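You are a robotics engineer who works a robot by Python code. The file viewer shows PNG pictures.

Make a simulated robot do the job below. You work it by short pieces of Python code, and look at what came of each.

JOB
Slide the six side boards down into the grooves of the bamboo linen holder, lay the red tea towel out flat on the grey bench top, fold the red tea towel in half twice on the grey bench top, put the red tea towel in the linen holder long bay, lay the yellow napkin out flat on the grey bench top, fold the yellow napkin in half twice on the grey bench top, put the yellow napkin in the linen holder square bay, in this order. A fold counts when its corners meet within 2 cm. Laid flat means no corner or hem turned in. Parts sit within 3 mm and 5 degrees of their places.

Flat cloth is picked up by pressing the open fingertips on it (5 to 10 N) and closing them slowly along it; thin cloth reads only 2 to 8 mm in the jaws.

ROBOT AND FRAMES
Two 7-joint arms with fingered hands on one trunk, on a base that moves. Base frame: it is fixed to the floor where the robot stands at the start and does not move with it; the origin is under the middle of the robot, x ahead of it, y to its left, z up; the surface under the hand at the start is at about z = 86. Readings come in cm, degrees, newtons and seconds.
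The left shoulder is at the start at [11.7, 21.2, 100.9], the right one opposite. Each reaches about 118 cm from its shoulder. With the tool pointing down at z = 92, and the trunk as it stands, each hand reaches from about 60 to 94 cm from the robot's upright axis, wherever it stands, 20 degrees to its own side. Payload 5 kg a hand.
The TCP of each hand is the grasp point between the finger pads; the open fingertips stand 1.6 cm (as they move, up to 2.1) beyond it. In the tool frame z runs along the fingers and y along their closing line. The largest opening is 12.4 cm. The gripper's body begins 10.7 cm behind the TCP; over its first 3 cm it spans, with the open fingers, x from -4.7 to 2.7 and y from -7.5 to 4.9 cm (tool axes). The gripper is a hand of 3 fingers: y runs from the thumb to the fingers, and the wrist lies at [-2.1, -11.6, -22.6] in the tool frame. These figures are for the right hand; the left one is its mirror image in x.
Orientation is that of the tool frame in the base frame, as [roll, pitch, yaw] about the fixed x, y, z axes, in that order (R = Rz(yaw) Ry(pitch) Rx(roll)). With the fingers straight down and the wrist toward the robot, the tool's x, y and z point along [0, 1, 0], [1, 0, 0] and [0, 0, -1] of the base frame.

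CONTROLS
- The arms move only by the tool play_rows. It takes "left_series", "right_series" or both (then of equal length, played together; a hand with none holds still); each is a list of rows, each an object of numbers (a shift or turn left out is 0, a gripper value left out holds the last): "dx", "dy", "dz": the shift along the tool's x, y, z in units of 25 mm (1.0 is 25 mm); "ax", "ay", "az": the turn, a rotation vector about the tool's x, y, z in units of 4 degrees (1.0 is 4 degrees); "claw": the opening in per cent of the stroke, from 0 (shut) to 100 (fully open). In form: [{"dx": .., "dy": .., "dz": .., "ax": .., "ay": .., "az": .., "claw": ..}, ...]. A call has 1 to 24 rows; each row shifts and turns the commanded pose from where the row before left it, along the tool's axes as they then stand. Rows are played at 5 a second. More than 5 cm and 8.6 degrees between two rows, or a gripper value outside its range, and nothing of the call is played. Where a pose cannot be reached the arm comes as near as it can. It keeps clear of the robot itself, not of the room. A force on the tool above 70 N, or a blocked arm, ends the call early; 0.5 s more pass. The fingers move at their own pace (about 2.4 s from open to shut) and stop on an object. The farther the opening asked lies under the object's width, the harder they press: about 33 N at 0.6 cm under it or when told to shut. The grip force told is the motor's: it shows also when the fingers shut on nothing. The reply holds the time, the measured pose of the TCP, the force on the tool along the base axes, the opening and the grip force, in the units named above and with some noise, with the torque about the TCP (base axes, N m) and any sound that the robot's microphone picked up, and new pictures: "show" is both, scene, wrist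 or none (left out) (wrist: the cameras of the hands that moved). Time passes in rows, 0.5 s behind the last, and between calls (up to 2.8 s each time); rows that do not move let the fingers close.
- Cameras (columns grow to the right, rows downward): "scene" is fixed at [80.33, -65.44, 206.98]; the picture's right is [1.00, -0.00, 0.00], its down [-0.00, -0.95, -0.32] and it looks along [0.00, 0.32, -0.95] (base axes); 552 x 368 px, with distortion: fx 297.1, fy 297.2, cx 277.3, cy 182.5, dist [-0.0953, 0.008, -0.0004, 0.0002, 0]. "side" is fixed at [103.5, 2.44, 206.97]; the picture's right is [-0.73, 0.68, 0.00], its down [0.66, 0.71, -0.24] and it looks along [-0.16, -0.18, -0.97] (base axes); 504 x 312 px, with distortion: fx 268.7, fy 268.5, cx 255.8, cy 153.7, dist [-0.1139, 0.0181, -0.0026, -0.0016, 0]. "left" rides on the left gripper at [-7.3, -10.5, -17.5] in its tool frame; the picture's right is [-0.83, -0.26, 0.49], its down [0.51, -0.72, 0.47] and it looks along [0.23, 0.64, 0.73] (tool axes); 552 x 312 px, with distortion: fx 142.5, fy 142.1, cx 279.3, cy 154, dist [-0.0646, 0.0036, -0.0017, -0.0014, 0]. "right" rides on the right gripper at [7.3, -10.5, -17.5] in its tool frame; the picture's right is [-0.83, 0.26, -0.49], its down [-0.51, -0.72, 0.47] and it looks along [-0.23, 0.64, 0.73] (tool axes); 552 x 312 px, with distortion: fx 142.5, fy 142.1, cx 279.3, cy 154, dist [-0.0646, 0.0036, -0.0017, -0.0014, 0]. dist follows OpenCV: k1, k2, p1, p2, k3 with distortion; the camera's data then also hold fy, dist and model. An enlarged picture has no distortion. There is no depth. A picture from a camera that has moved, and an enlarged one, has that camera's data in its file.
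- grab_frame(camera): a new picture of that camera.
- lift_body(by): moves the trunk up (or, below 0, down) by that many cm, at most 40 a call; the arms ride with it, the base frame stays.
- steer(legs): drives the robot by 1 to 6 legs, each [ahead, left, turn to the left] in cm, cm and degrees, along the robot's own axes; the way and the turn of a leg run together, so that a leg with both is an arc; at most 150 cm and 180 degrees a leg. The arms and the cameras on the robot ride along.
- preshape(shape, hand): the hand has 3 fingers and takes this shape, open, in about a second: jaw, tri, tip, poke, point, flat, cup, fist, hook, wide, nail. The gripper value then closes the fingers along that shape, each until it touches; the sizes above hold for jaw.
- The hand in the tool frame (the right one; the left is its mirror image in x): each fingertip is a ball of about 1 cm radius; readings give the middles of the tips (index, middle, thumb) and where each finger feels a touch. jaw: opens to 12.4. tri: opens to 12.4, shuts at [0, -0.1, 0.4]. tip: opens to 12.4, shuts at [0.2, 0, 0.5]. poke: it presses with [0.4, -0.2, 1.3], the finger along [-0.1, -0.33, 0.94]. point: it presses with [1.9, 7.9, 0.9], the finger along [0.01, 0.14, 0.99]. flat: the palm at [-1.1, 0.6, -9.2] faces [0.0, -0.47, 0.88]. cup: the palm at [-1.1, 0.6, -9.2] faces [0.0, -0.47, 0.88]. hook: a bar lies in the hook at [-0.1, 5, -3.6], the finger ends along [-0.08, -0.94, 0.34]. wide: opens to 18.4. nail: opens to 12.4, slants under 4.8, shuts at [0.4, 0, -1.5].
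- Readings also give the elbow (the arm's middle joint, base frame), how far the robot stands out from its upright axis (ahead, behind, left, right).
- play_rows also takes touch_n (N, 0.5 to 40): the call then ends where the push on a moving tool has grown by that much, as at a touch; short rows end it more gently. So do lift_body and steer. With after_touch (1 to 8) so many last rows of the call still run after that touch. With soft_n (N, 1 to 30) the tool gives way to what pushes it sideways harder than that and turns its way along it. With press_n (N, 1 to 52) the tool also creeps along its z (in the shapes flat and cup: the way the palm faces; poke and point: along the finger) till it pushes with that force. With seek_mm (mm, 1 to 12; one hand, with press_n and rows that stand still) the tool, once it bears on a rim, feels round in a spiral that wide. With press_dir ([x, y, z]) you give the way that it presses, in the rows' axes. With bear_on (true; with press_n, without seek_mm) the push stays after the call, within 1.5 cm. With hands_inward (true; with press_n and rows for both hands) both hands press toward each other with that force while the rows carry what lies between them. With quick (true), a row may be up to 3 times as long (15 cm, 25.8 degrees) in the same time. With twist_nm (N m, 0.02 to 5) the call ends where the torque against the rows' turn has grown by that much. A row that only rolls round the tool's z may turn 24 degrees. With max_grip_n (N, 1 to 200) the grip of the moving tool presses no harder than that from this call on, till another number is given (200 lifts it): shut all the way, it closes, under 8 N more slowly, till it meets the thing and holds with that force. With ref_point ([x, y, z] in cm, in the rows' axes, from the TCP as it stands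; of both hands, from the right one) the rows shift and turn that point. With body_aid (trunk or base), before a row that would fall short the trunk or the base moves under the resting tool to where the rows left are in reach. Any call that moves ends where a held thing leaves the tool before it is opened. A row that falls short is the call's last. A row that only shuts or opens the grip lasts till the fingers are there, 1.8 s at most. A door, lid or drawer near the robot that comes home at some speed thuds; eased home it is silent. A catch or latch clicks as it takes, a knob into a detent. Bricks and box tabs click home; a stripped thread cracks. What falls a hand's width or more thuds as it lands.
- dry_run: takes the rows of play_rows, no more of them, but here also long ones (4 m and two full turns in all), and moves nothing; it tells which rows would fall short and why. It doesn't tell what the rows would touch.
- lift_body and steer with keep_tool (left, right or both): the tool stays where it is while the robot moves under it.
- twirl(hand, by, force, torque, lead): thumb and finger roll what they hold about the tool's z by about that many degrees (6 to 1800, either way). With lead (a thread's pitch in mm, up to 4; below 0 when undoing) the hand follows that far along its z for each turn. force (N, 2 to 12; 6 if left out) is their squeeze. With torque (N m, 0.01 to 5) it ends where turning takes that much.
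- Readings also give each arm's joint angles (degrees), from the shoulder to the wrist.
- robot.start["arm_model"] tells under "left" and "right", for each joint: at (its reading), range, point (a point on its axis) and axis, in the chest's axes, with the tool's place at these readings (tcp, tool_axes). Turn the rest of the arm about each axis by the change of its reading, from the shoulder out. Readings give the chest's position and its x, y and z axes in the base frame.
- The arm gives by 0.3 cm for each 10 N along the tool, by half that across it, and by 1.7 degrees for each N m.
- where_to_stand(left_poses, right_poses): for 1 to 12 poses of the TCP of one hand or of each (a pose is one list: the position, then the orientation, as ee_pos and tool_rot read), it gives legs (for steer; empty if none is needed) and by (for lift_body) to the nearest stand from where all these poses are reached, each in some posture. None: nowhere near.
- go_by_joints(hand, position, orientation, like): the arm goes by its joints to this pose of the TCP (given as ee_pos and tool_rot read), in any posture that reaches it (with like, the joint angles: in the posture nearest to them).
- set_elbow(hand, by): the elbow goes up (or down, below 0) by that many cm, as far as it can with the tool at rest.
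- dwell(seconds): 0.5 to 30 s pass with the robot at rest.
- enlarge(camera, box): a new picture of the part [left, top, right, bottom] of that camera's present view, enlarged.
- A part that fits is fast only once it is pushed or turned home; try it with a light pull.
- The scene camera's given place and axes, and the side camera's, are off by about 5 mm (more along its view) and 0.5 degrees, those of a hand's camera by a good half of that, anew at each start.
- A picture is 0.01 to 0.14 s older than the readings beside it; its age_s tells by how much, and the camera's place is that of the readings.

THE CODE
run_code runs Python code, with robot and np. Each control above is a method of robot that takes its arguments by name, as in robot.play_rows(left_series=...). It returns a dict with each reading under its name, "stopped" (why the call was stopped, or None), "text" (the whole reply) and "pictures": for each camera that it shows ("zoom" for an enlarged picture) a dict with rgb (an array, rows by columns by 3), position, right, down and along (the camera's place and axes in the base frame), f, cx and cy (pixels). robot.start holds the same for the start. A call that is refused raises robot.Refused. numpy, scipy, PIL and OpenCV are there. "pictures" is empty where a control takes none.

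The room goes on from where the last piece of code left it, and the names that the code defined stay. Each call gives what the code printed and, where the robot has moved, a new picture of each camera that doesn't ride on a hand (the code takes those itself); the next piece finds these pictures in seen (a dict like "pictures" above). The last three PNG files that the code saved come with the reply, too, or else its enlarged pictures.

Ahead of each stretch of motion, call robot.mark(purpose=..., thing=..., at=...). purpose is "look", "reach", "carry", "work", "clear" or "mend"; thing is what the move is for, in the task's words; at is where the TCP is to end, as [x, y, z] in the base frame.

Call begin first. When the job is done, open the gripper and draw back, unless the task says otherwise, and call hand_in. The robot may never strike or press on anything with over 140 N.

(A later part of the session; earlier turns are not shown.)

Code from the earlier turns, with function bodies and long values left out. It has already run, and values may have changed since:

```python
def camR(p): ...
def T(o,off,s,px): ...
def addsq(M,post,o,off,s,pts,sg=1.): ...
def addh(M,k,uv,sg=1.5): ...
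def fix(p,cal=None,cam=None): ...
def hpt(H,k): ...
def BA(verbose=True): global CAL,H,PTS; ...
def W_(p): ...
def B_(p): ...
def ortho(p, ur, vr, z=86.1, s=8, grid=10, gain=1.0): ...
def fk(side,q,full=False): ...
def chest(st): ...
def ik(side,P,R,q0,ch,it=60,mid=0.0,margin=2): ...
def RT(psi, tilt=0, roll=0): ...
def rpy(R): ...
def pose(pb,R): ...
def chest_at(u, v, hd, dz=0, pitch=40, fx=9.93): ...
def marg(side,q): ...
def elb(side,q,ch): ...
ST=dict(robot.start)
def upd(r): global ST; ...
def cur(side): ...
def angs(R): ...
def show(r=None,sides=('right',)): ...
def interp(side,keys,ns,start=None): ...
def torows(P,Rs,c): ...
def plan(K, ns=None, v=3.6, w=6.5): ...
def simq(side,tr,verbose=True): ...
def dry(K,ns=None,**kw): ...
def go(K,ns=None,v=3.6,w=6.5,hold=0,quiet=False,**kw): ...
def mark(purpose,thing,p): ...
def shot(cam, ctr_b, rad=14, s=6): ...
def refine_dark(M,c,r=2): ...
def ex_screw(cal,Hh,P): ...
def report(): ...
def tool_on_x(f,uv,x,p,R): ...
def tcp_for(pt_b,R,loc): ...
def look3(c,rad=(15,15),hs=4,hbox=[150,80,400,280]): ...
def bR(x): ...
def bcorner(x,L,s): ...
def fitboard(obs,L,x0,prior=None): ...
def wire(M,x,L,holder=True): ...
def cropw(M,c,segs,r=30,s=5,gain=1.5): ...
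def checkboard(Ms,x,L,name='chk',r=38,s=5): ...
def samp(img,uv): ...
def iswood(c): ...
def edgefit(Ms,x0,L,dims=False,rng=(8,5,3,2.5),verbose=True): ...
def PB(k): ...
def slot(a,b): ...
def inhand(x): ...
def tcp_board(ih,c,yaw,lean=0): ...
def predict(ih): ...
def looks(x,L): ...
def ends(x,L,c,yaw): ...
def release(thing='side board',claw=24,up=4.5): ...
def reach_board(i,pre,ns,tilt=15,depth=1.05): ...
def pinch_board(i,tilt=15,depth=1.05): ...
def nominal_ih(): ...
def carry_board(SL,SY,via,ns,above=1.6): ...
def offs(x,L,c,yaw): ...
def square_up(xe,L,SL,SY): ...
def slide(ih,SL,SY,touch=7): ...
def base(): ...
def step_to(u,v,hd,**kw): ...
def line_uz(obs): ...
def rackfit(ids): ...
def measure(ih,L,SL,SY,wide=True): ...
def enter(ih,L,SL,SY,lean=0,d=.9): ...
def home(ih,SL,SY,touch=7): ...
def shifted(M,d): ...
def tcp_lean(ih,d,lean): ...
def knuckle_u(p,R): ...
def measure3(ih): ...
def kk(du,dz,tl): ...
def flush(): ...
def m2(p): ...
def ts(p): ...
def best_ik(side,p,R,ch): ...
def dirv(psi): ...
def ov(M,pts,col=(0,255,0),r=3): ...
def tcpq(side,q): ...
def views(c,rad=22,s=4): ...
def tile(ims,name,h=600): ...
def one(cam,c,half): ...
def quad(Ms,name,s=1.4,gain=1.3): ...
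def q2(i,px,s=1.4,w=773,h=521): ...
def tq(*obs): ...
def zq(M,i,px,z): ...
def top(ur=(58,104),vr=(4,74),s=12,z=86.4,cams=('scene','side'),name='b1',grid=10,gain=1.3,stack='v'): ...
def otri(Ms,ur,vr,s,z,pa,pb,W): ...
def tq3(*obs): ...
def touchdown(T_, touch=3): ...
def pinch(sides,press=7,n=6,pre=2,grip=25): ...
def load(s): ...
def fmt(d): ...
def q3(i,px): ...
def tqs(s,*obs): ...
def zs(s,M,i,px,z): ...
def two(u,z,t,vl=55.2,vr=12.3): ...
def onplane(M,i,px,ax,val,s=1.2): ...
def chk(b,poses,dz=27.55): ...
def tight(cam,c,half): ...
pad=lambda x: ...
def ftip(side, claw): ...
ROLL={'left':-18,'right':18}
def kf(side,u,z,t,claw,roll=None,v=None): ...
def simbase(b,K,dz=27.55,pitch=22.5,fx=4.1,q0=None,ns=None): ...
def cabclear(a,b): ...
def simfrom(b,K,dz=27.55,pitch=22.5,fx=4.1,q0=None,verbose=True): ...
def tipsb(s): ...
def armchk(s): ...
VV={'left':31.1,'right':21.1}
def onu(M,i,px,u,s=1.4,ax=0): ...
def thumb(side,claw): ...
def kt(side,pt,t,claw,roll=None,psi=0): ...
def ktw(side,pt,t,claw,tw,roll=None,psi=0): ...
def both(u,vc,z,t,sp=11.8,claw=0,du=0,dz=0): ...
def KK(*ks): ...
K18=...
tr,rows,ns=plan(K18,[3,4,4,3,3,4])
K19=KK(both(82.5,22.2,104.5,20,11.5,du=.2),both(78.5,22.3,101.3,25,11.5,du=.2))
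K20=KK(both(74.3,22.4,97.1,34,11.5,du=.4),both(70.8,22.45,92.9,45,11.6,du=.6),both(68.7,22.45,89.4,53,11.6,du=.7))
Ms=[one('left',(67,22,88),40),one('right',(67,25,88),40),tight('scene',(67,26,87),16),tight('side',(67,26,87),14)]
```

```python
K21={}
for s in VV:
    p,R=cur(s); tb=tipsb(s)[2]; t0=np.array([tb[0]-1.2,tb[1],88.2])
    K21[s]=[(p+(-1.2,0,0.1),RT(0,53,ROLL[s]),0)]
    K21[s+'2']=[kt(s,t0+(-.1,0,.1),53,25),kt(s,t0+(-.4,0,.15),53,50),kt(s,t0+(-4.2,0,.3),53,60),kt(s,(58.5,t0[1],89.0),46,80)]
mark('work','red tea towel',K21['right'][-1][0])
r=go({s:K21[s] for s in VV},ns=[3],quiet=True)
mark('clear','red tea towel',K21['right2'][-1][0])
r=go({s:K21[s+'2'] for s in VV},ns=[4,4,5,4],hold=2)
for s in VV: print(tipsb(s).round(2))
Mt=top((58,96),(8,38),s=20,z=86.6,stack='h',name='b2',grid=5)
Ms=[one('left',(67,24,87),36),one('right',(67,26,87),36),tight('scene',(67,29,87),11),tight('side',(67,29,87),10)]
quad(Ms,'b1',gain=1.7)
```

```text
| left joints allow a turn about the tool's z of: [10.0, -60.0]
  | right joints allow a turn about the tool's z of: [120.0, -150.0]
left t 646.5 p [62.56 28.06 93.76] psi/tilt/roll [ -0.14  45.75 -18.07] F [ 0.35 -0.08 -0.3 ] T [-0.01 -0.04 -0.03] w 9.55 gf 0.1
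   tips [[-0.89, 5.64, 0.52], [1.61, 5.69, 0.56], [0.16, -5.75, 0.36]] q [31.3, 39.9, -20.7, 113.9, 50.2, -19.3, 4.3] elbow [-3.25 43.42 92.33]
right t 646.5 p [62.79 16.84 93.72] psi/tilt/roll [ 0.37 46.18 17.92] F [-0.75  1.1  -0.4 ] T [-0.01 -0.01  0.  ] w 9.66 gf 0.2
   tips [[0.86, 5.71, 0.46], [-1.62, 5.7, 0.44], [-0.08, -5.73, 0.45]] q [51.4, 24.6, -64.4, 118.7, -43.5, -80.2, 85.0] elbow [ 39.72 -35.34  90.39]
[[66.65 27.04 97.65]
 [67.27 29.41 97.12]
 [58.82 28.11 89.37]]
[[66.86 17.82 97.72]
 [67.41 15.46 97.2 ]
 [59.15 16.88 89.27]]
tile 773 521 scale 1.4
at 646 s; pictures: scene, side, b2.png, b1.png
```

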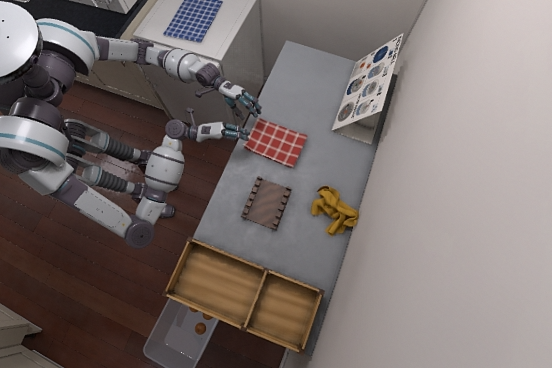

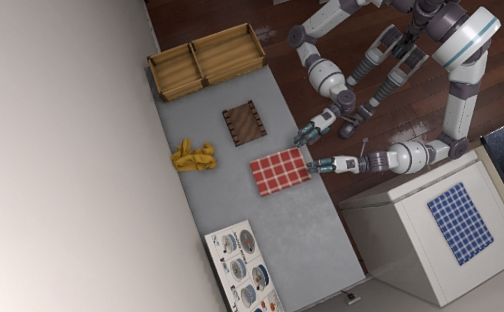

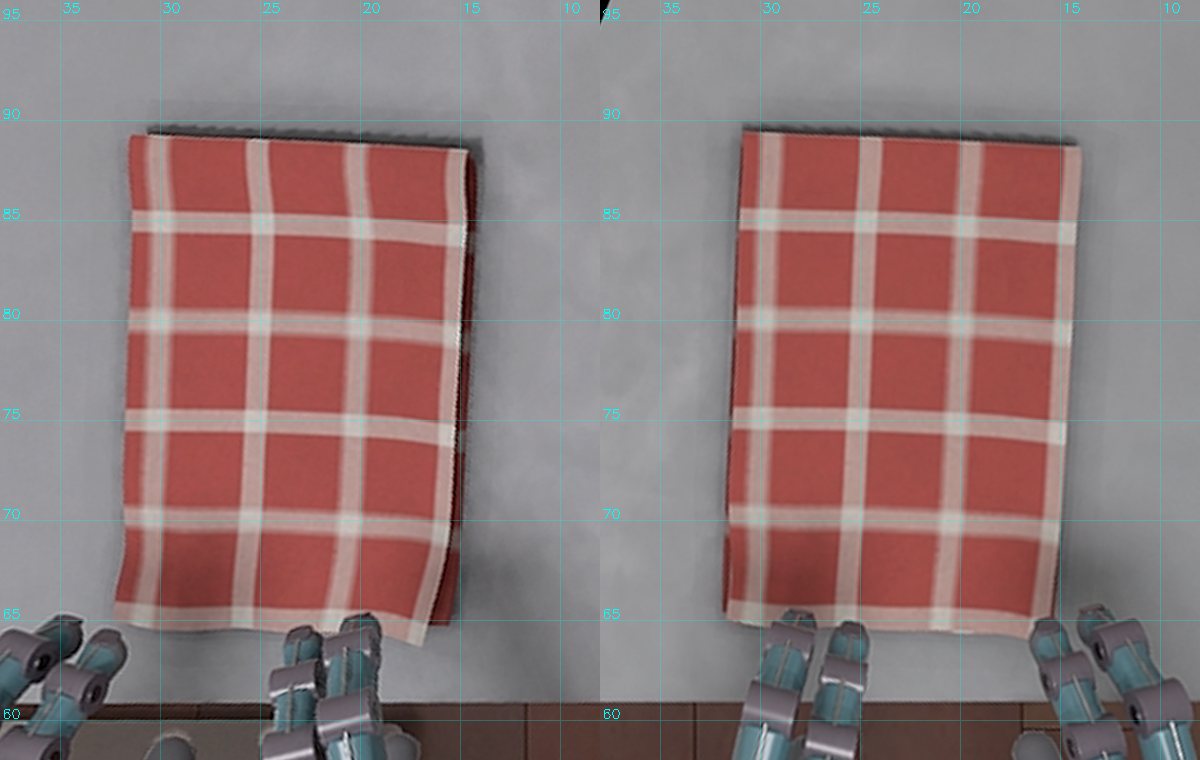

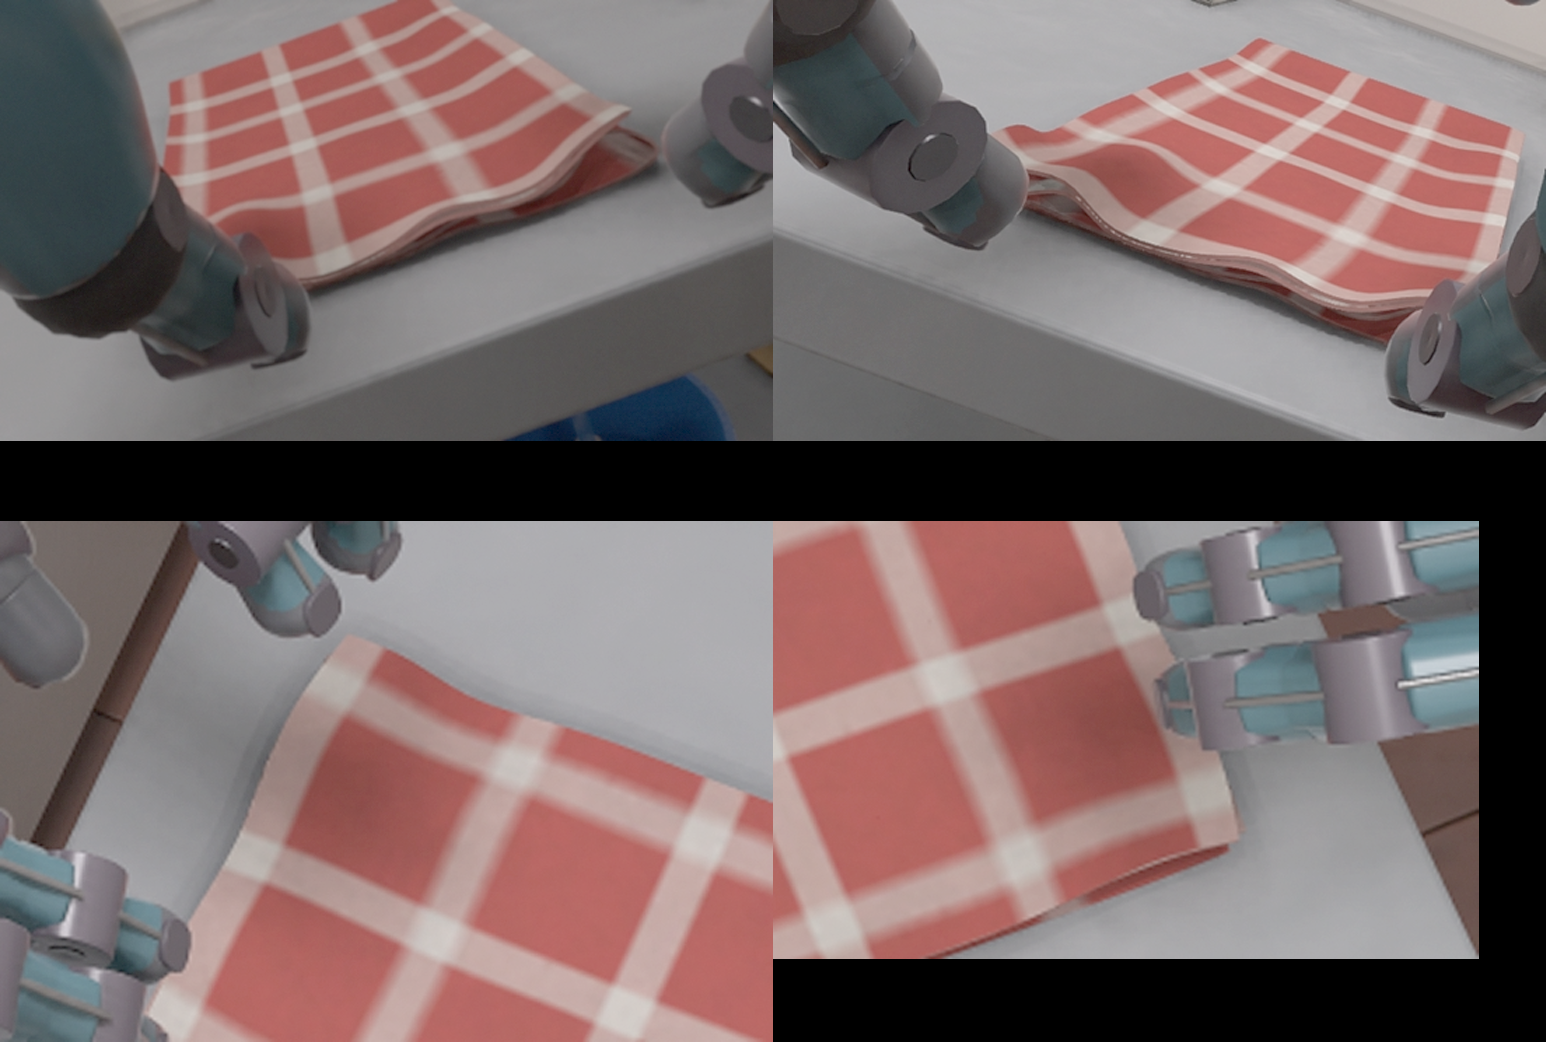

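```python
print('A',tqs(1.4,(Ms[2],2,(345,634)),(Ms[3],3,(1240,835))))
print('D',zs(1.4,Ms[3],3,(1229,851),86.15))
r=upd(robot.dwell(seconds=1.5))
Ms=[tight('scene',(66,31,87),6),tight('side',(66,31,87),5),tight('left',(65,17,87),14),tight('right',(65.5,30,87),14)]
quad(Ms,'b1',gain=1.8)
```

```text
A (array([65.24, 31.73, 87.56]), array([0.01, 0.01]))
D [65.29 31.89 86.15]
tile 773 521 scale 1.4
at 648 s; pictures: scene, side, b1.png
```

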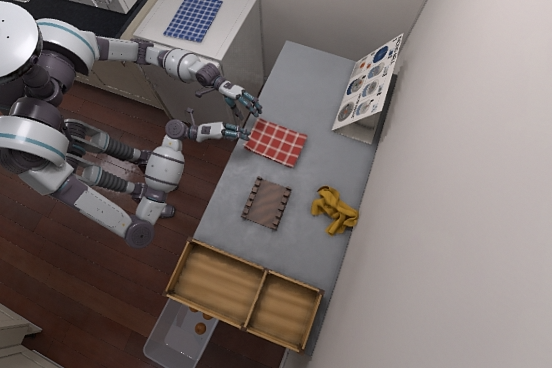

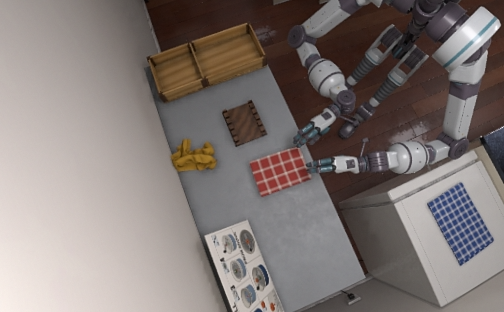

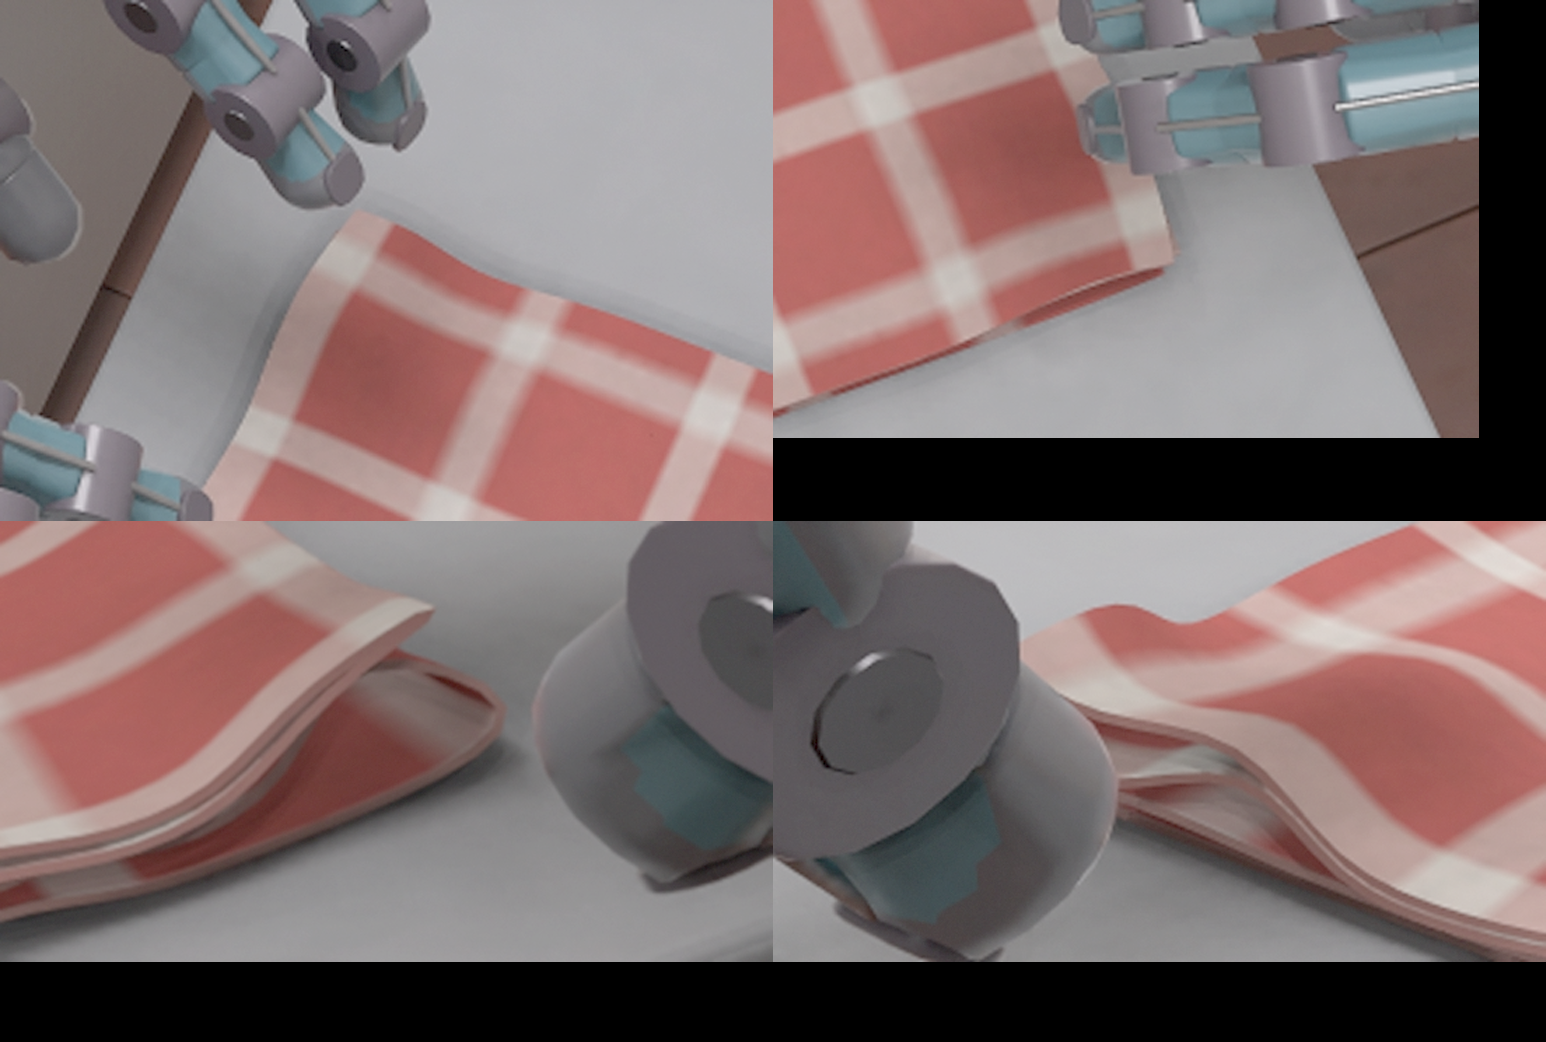

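```python
ROLL={'left':-16,'right':16}; VV={'left':28.7,'right':18.7}
UP={'left':70.4,'right':69.8}
K22={s:[kf(s,UP[s]-.3,92,31,90),kf(s,UP[s],87.9,30,90)] for s in VV}
tr,rows,ns=plan(K22,[4,4]); print(robot.dry_run(left_series=rows['left'],right_series=rows['right'])['text'][:60])
mark('reach','red tea towel',K22['right'][-1][0])
r=go(K22,ns=[4,4],quiet=True)
for s in VV: print(s,tipsb(s).round(2),B_(ST[s+'_force']).round(1))
t=np.radians(30); pd=[0,-float(np.sin(t)),float(np.cos(t))]
r=upd(robot.play_rows(left_series=[{'dx':0.}]*7,right_series=[{'dx':0.}]*7,press_n=3.5,press_dir=pd))
for s in VV: print(s,tipsb(s).round(2),B_(ST[s+'_force']).round(1))
```

```text
every row is in reach
left fingertips at the last pose, as n
left [[70.01 27.68 88.52]
 [70.43 29.99 87.91]
 [58.73 28.57 81.69]] [-0.1 -0.4  0.5]
right [[69.31 19.7  88.57]
 [69.58 17.36 87.97]
 [57.87 18.83 81.83]] [ 0.3 -0.4  0.4]
left [[69.9  27.38 87.83]
 [70.37 29.76 87.26]
 [58.66 28.28 80.94]] [-0.2  0.   2.4]
right [[69.25 19.88 87.61]
 [69.54 17.48 87.12]
 [57.85 19.02 80.8 ]] [-0.5 -0.5  3.6]
at 652 s; pictures: scene, side
```

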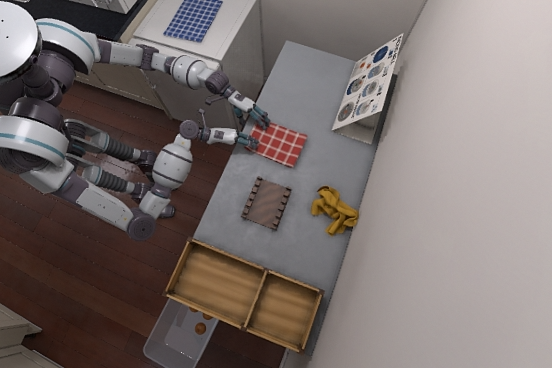

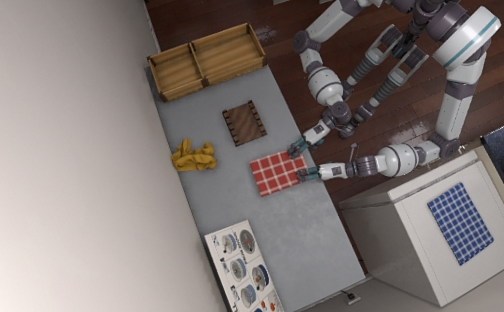

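```python
K3={}
for s in VV:
    p,R=cur(s); loc=np.array(ST[s+'_fingertips'][1]); tp=p+B_(R@loc); K3[s]=[]
    for f in (1/3,2/3,1):
        Rk=RT(0,30+f*28,ROLL[s]); K3[s].append((tcp_for((tp[0]+f*(61.3-tp[0]),tp[1],tp[2]),Rk,loc),Rk,90))
t2=np.radians(44)
mark('work','red tea towel',K3['right'][-1][0])
r=go(K3,ns=[4,4,5],press_n=3,press_dir=[0,-float(np.sin(t2)),float(np.cos(t2))],quiet=True); print(r['stopped'])
for s in VV: print(s,tipsb(s).round(2),B_(ST[s+'_force']).round(1)); armchk(s)
Mt=top((52,86),(8,38),s=22,z=86.5,stack='h',name='b2',grid=2)
Ms=[one('left',(59,24,86),40),one('right',(59,24,86),40),tight('right',(58,31,86.6),20),tight('left',(58,16,86.6),20)]
quad(Ms,'b1',gain=1.7)
```

```text
None
left [[60.56 27.55 87.63]
 [61.07 29.88 87.34]
 [53.77 28.46 76.32]] [0.6 0.2 2.2]
left elbow [-9.  45.3 94.6] wrist [33.1 36.6 83.7] cab 9.0
right [[60.89 20.   87.47]
 [61.35 17.49 87.16]
 [53.87 19.02 76.21]] [ 0.4 -0.2  1. ]
right elbow [ 33.5 -33.6  86.4] wrist [33.2 10.6 83.6] cab 40.4
tile 773 521 scale 1.4
at 655 s; pictures: scene, side, b2.png, b1.png
```

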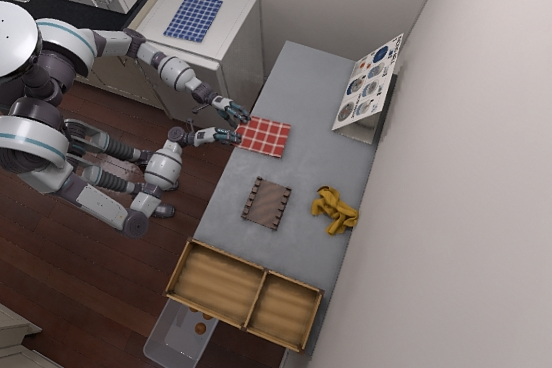

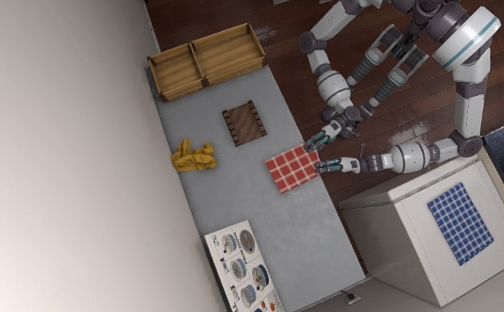

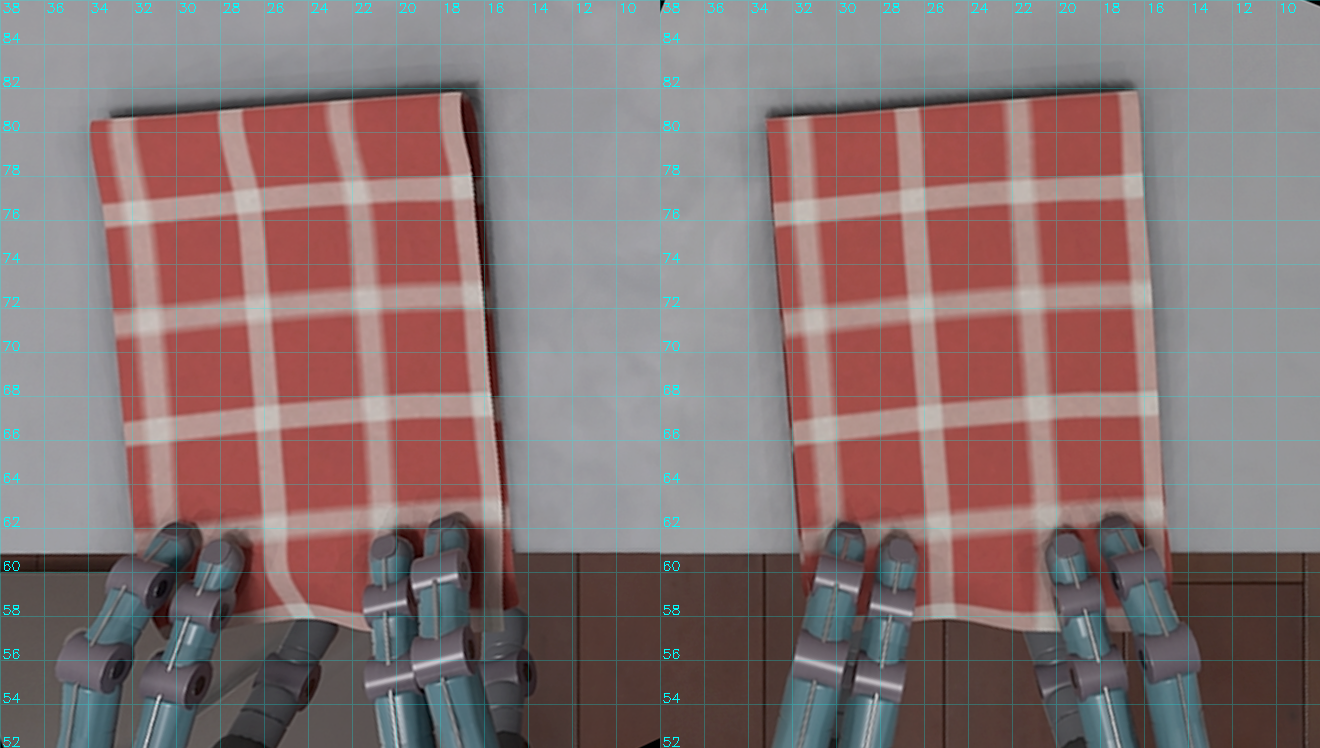

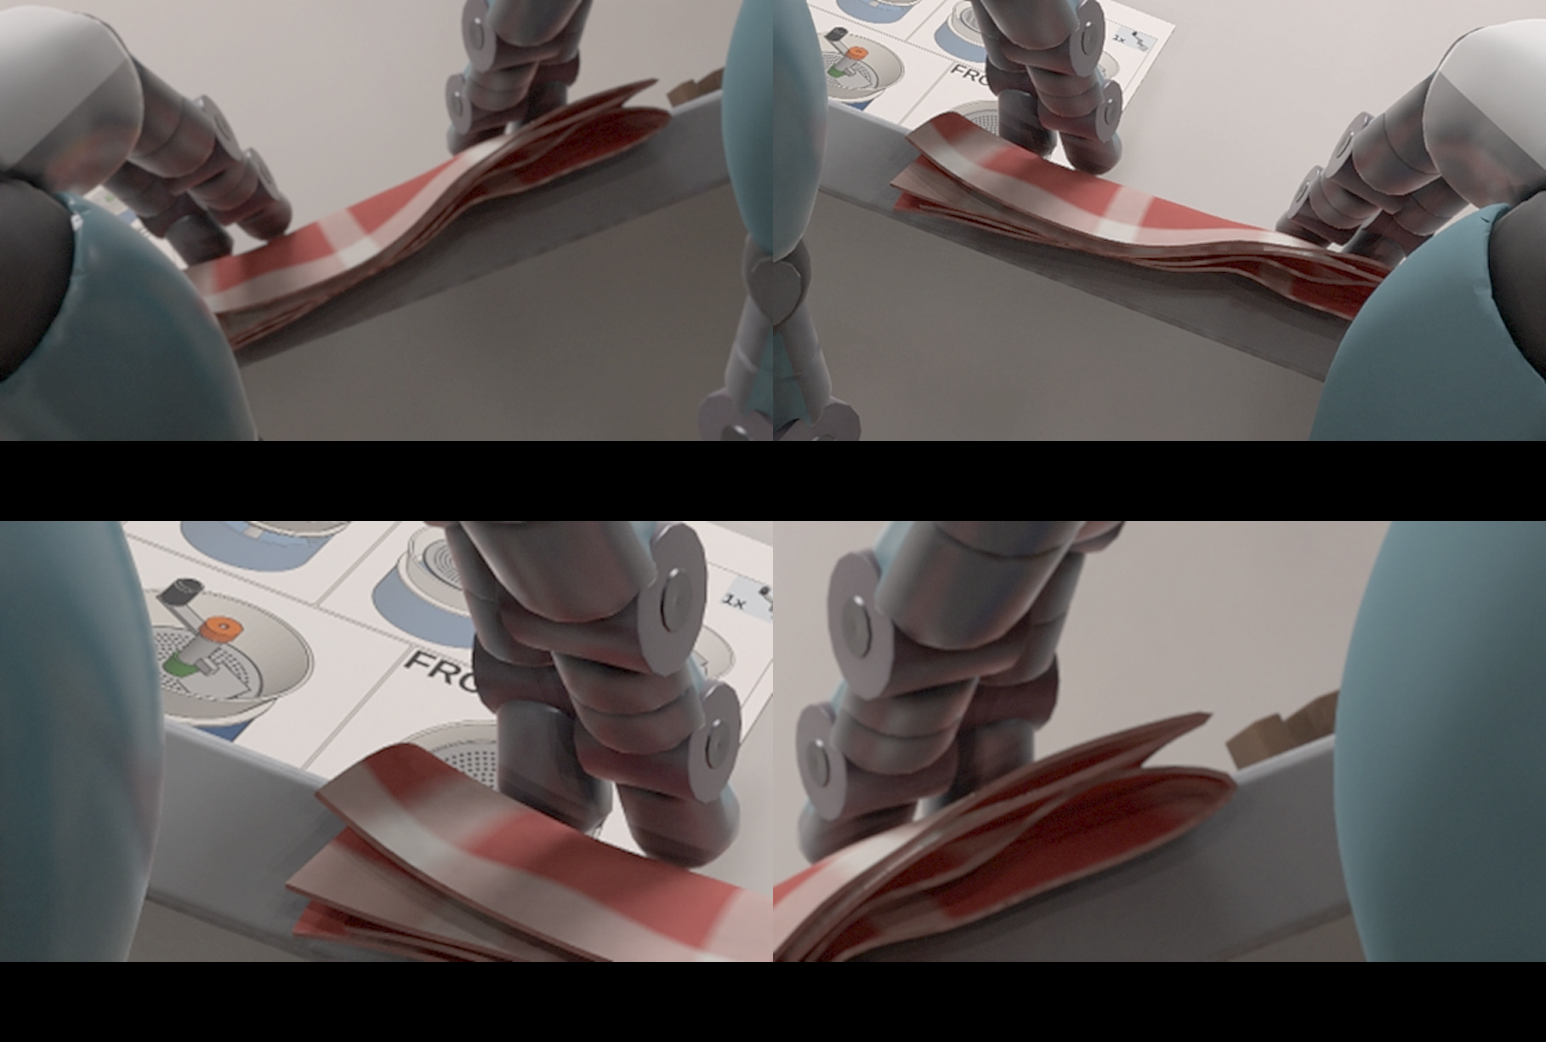

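```python
RL={'left':-12,'right':19}; VT={'left':28.3,'right':18.4}; UT={'left':59.05,'right':59.2}
K23={s:[kt(s,(57.3,tipsb(s)[2][1],79.0),69,62,RL[s]),kt(s,(UT[s],VT[s],81.8),77,36,RL[s]),kt(s,(UT[s],VT[s],84.3),76,16,RL[s]),kt(s,(UT[s],VT[s],86.2),72,0,RL[s])] for s in VV}
for s in VV: print(s,[(k[0]+B_(k[1]@ftip(s,k[2]))).round(1) for k in K23[s]])
simfrom(tuple(np.round(base(),1).tolist()),K23)
tr,rows,ns=plan(K23,[5,5,4,4]); print(robot.dry_run(left_series=rows['left'],right_series=rows['right'])['text'][:60])
mark('reach','red tea towel',K23['right'][-1][0])
r=go(K23,ns=[5,5,4,4],hold=3,max_grip_n=15)
armchk('left')
Ms=[one('left',(59,24,86),40),one('right',(59,24,86),40),tight('right',(58,30,86.6),20),tight('left',(58,17,86.6),20)]
quad(Ms,'b1',gain=1.9)
```

```text
left [array([61.2, 30. , 88. ]), array([60.9, 29.8, 88.1]), array([60.4, 29.8, 88.2]), array([60.1, 29.8, 88. ])]
right [array([61.5, 17.5, 87.9]), array([61.4, 16.9, 88. ]), array([60.9, 16.9, 88.1]), array([60.6, 16.9, 87.9])]
(-0.5, -9.2, 19.6) left start [57. 29. 82.] err 0.00 marg 40 cab 8 [ 25.  42. -32. 103.  43.  27.  -3.] [-8. 43. 92.]
(-0.5, -9.2, 19.6) right start [57. 19. 82.] err 0.00 marg 37 cab 40 [ 35.  18. -60. 102. -91. -65. 103.] [ 28. -35.  84.]
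every row is in reach
left fingertips at the last pose, as n
  | left joints allow a turn about the tool's z of: [210.0, -60.0]
  | right joints allow a turn about the tool's z of: [140.0, -290.0]
left t 660.0 p [59.18 28.12 87.3 ] psi/tilt/roll [  0.79  71.67 -12.82] F [-1.12 -0.97  1.9 ] T [ 0.05 -0.05  0.01] w 0.01 gf 14.9
   tips [[-0.89, 0.66, 0.61], [1.63, 0.73, 0.59], [0.03, -1.45, 0.53]] q [25.6, 41.7, -32.6, 102.7, 42.6, 27.4, -2.1] elbow [-7.62 42.74 91.95]
right t 660.0 p [59.4  18.02 87.31] psi/tilt/roll [ 0.5  72.03 18.44] F [0.24 0.2  0.9 ] T [0.02 0.02 0.  ] w 0.28 gf 14.6
   tips [[0.77, 0.2, 0.41], [-1.66, 0.42, 0.36], [-0.03, -1.84, 0.22]] q [47.3, 23.0, -75.2, 102.4, -81.1, -78.1, 103.4] elbow [ 36.08 -35.24  88.14]
left elbow [-7.5 42.9 92.1] wrist [35.1 35.  83.1] cab 9.0
tile 773 521 scale 1.4
at 660 s; pictures: scene, side, b1.png
```

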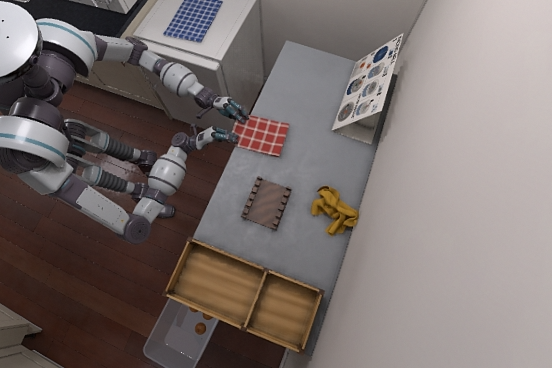

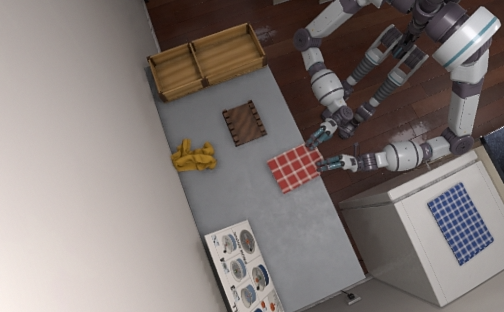

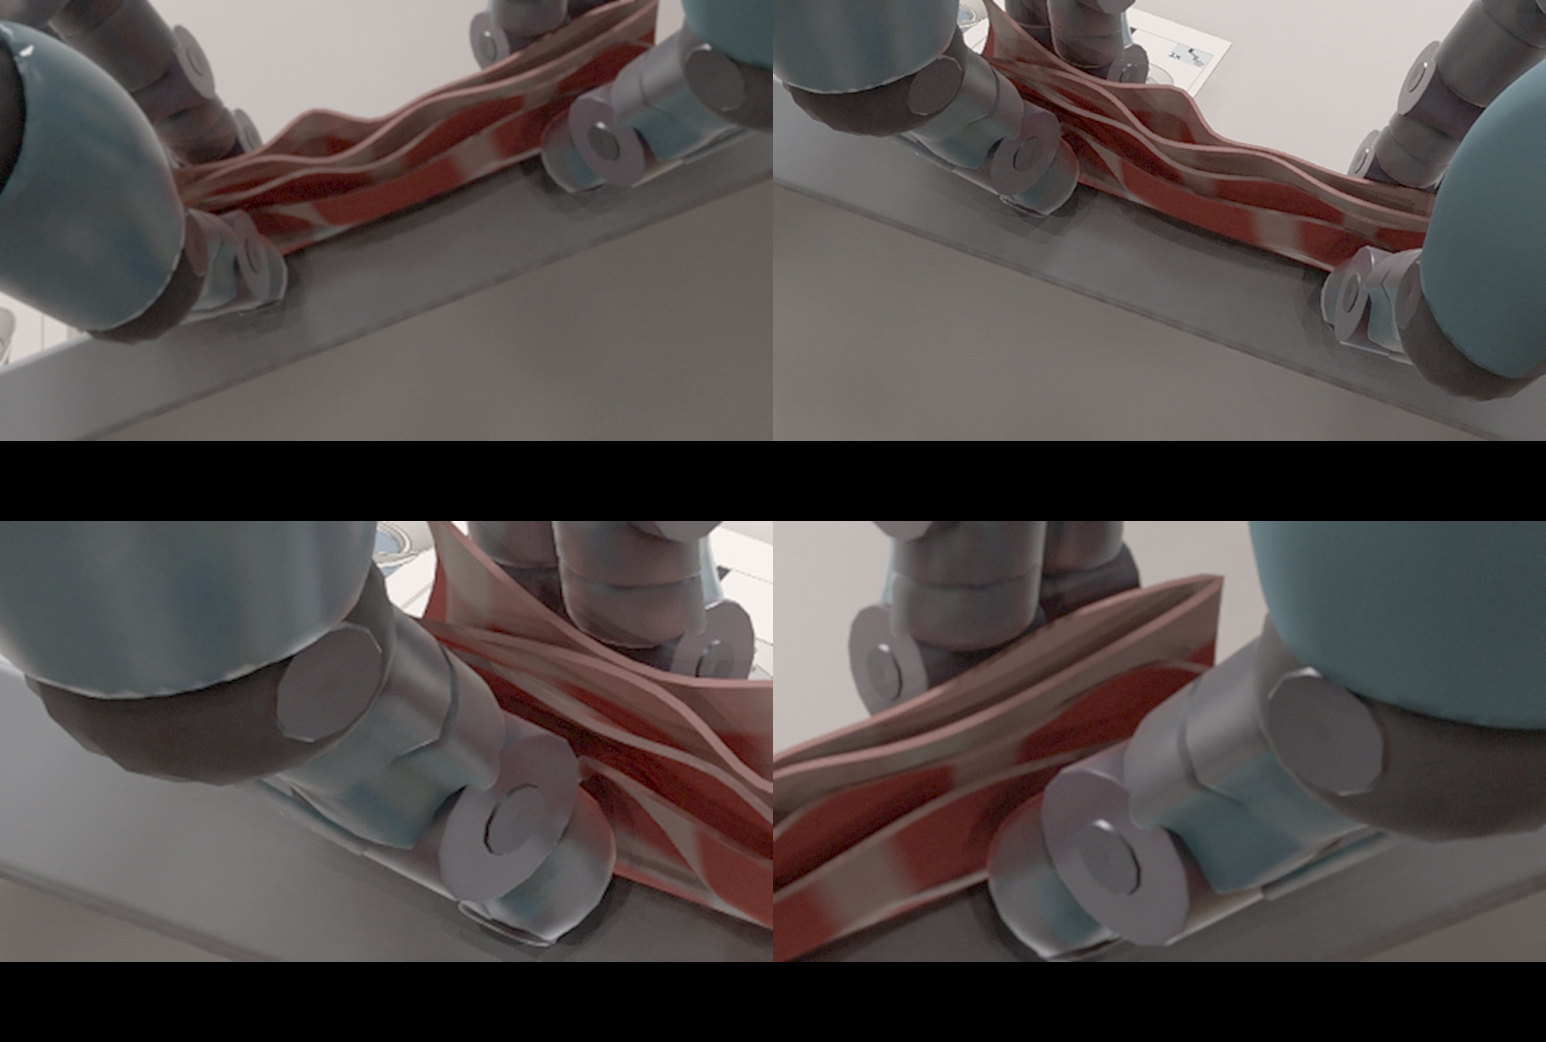

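```python
def both(u,vc,z,t,sp=10.0,claw=0,du=0,dz=0,roll=16,dr=0,psi=0):
    d=dirv(psi); n=dirv(psi+90); c=np.array([u,vc,z],float)
    return {'left':(c+d*du/2+n*sp/2+(0,0,dz/2),RT(psi,t,-roll+dr),claw),'right':(c-d*du/2-n*sp/2-(0,0,dz/2),RT(psi,t,roll+dr),claw)}
K24=KK(both(60.8,23.1,92.5,64,10.1,dr=2.5),both(66,23,103,46,dz=-.4,dr=1),both(71,22,114,32,dz=-.8),both(73,21,120.5,28,dz=-.9))
tr,rows,ns=plan(K24,[3,4,4,4])
for s in K24: simq(s,tr[s])
print(robot.dry_run(left_series=rows['left'],right_series=rows['right'])['text'][:60])
mark('carry','red tea towel',(72,-45.7,89.8))
r=go(K24,ns=[3,4,4,4])
Ms=[one('left',(73,21,110),75),one('right',(73,21,110),75),tight('right',(73,27,120.5),22),tight('left',(73,15,121),22)]
quad(Ms,'b1',gain=1.8)
```

```text
left sim: max err 0.00 min margin 27 elbow zmin 88 end q [ 70.  28. -22. 109.  47. -70.  22.] elbow [ 22.52  44.27 102.55]
right sim: max err 0.00 min margin 15 elbow zmin 87 end q [  68.    5.  -30.  118.  -11. -100.   46.] elbow [ 47.37 -17.06  97.84]
every row is in reach
left fingertips at the last pose, as n
  | left joints allow a turn about the tool's z of: [200.0, -60.0]
  | right joints allow a turn about the tool's z of: [60.0, -260.0]
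left t 667.3 p [ 72.84  25.95 120.08] psi/tilt/roll [ -0.37  28.09 -15.69] F [-0.02 -0.22 -0.5 ] T [ 0.01  0.01 -0.02] w 0.01 gf 6.6
   tips [[-0.89, 0.66, 0.61], [1.57, 0.62, 0.58], [0.0, -1.46, 0.49]] q [68.9, 25.6, -19.4, 109.4, 46.1, -72.8, 19.8] elbow [ 23.44  42.46 101.29]
right t 667.3 p [ 72.95  15.98 120.81] psi/tilt/roll [-0.15 27.98 16.58] F [ 0.2  -0.24  0.6 ] T [ 0.02 -0.    0.01] w 0.06 gf 14.6
   tips [[0.77, 0.2, 0.41], [-1.52, 0.32, 0.48], [0.04, -2.02, 0.29]] q [74.5, 14.3, -38.4, 117.8, -2.2, -100.7, 58.2] elbow [ 52.35 -23.31 102.32]
tile 773 521 scale 1.4
at 668 s; pictures: scene, side, b1.png
```

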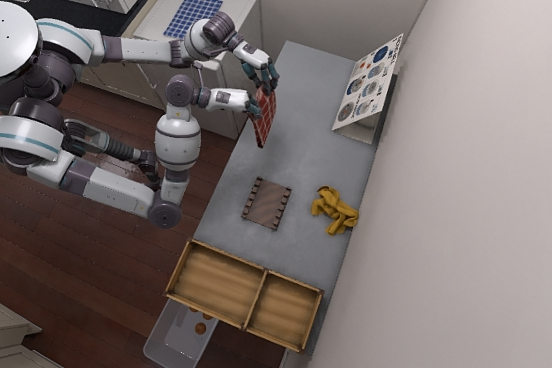

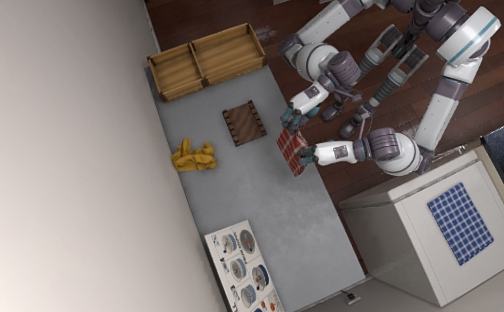

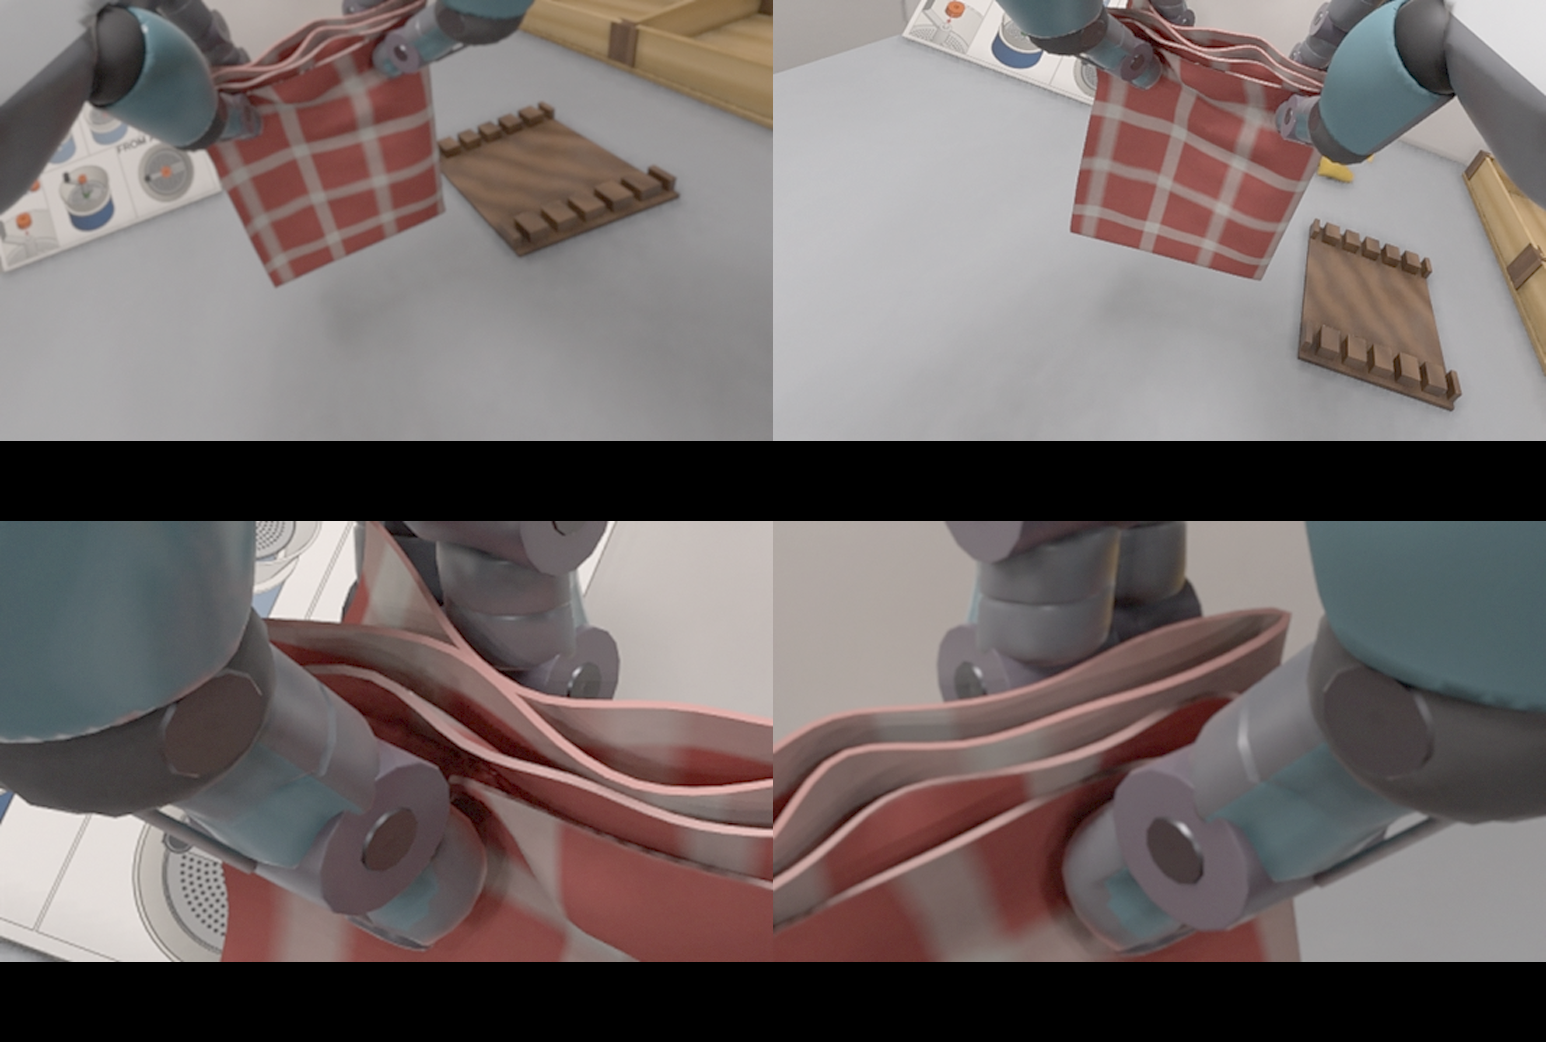

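```python
print('crease L',tqs(1.4,(Ms[0],0,(277,287)),(Ms[1],1,(1071,231))),'R',tqs(1.4,(Ms[0],0,(445,212)),(Ms[1],1,(1260,280))))
Ms=[tight('side',(71.5,28,121),9),tight('scene',(71.5,28,121),9),tight('left',(72,28,120),22),tight('right',(72,29,120),14)]
quad(Ms,'b1',gain=1.9)
```

```text
crease L (array([ 70.88,  28.56, 103.64]), array([0.28, 0.28])) R (array([ 73.29,  13.24, 101.42]), array([0.18, 0.18]))
tile 773 521 scale 1.4
at 669 s; pictures: b1.png
```

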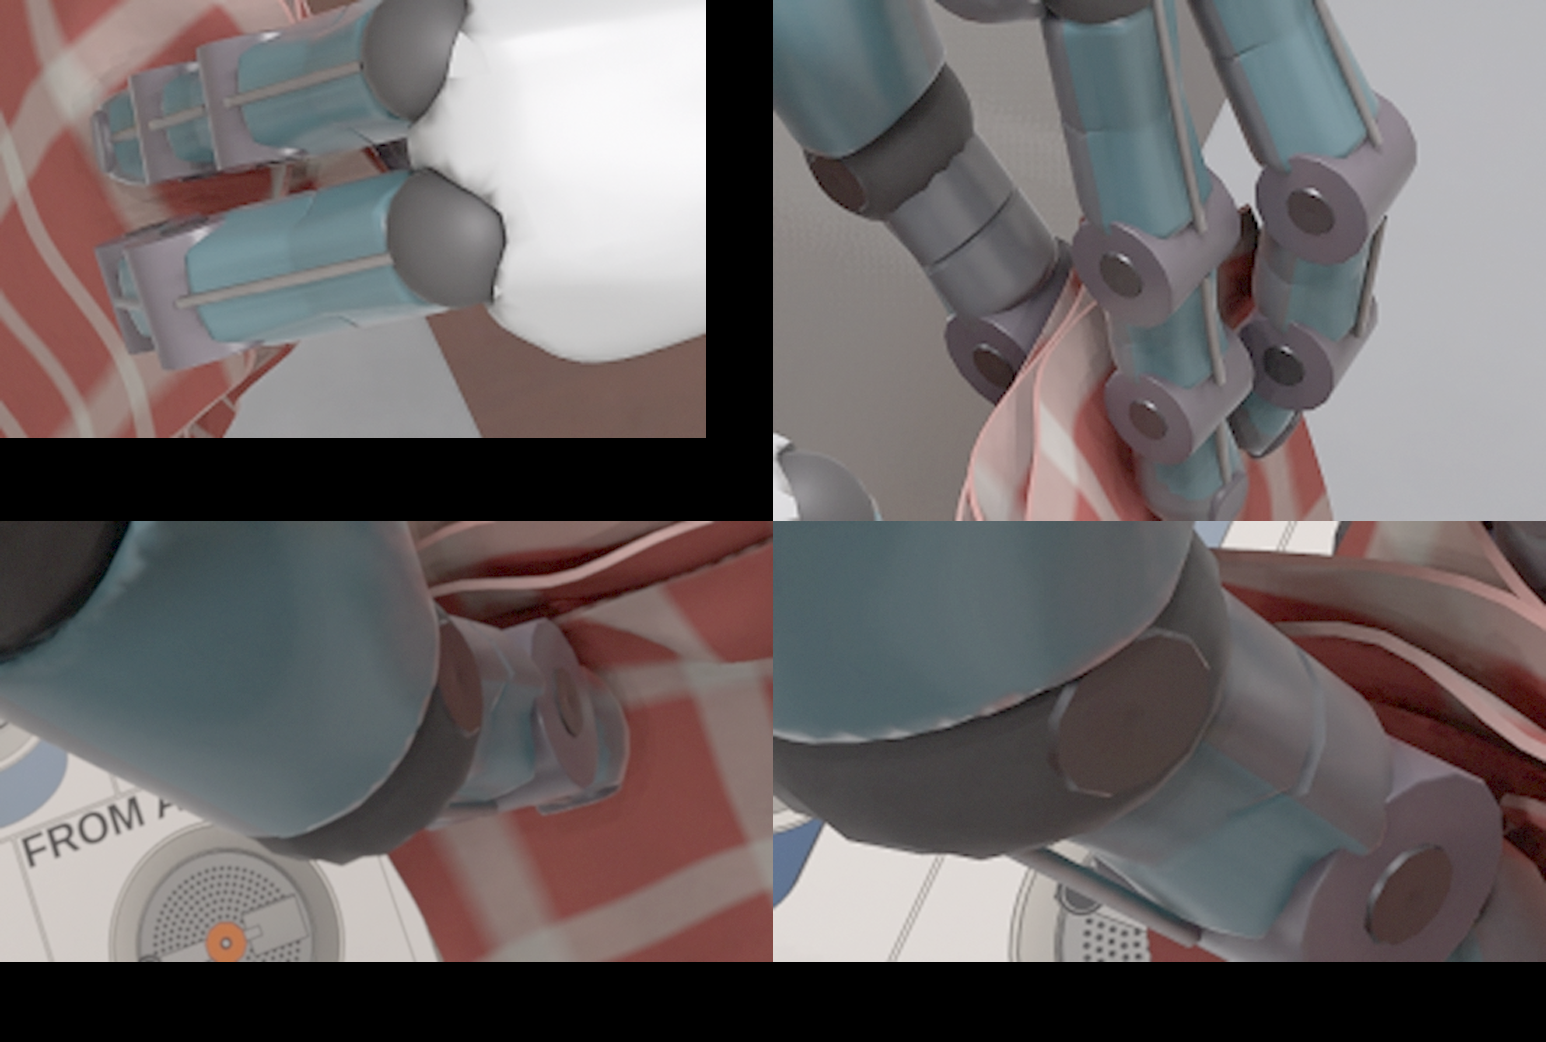

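```python
VB=-40.7
K25=KK(both(90.5,VB,114,22,dz=-.9),both(90.5,VB,109.3,20,dz=-.9),both(82,VB,101.3,14,dz=-.5,du=.4),both(71,VB,89.9,2,du=.9))
for b in [(3,-44,2),(0,-42,0),(5,-42,0)]: simfrom(b,K25)
```

```text
(3, -44, 2) left start [ 84. -33. 120.] err 0.00 marg 27 cab 47 [ 59.  38. -47. 117.  31. -74.  60.] [32.  6. 99.]
(3, -44, 2) right start [ 81. -42. 121.] err 0.00 marg 18 cab 110 [ 61.  38. -53. 119.  27. -77.  68.] [ 37. -91. 100.]
(0, -42, 0) left start [ 81. -33. 120.] err 0.00 marg 31 cab 47 [ 60.  36. -46. 113.  30. -74.  59.] [32.  5. 98.]
(0, -42, 0) right start [ 78. -43. 121.] err 0.00 marg 19 cab 110 [ 63.  36. -52. 114.  29. -74.  64.] [ 34. -89. 100.]
(5, -42, 0) left start [ 86. -33. 120.] err 0.00 marg 24 cab 45 [ 57.  40. -48. 120.  28. -76.  63.] [35.  8. 99.]
(5, -42, 0) right start [ 83. -43. 121.] err 0.00 marg 18 cab 110 [ 61.  39. -54. 121.  27. -76.  68.] [ 37. -91. 100.]
at 669 s; pictures: none, as the robot has not moved
```

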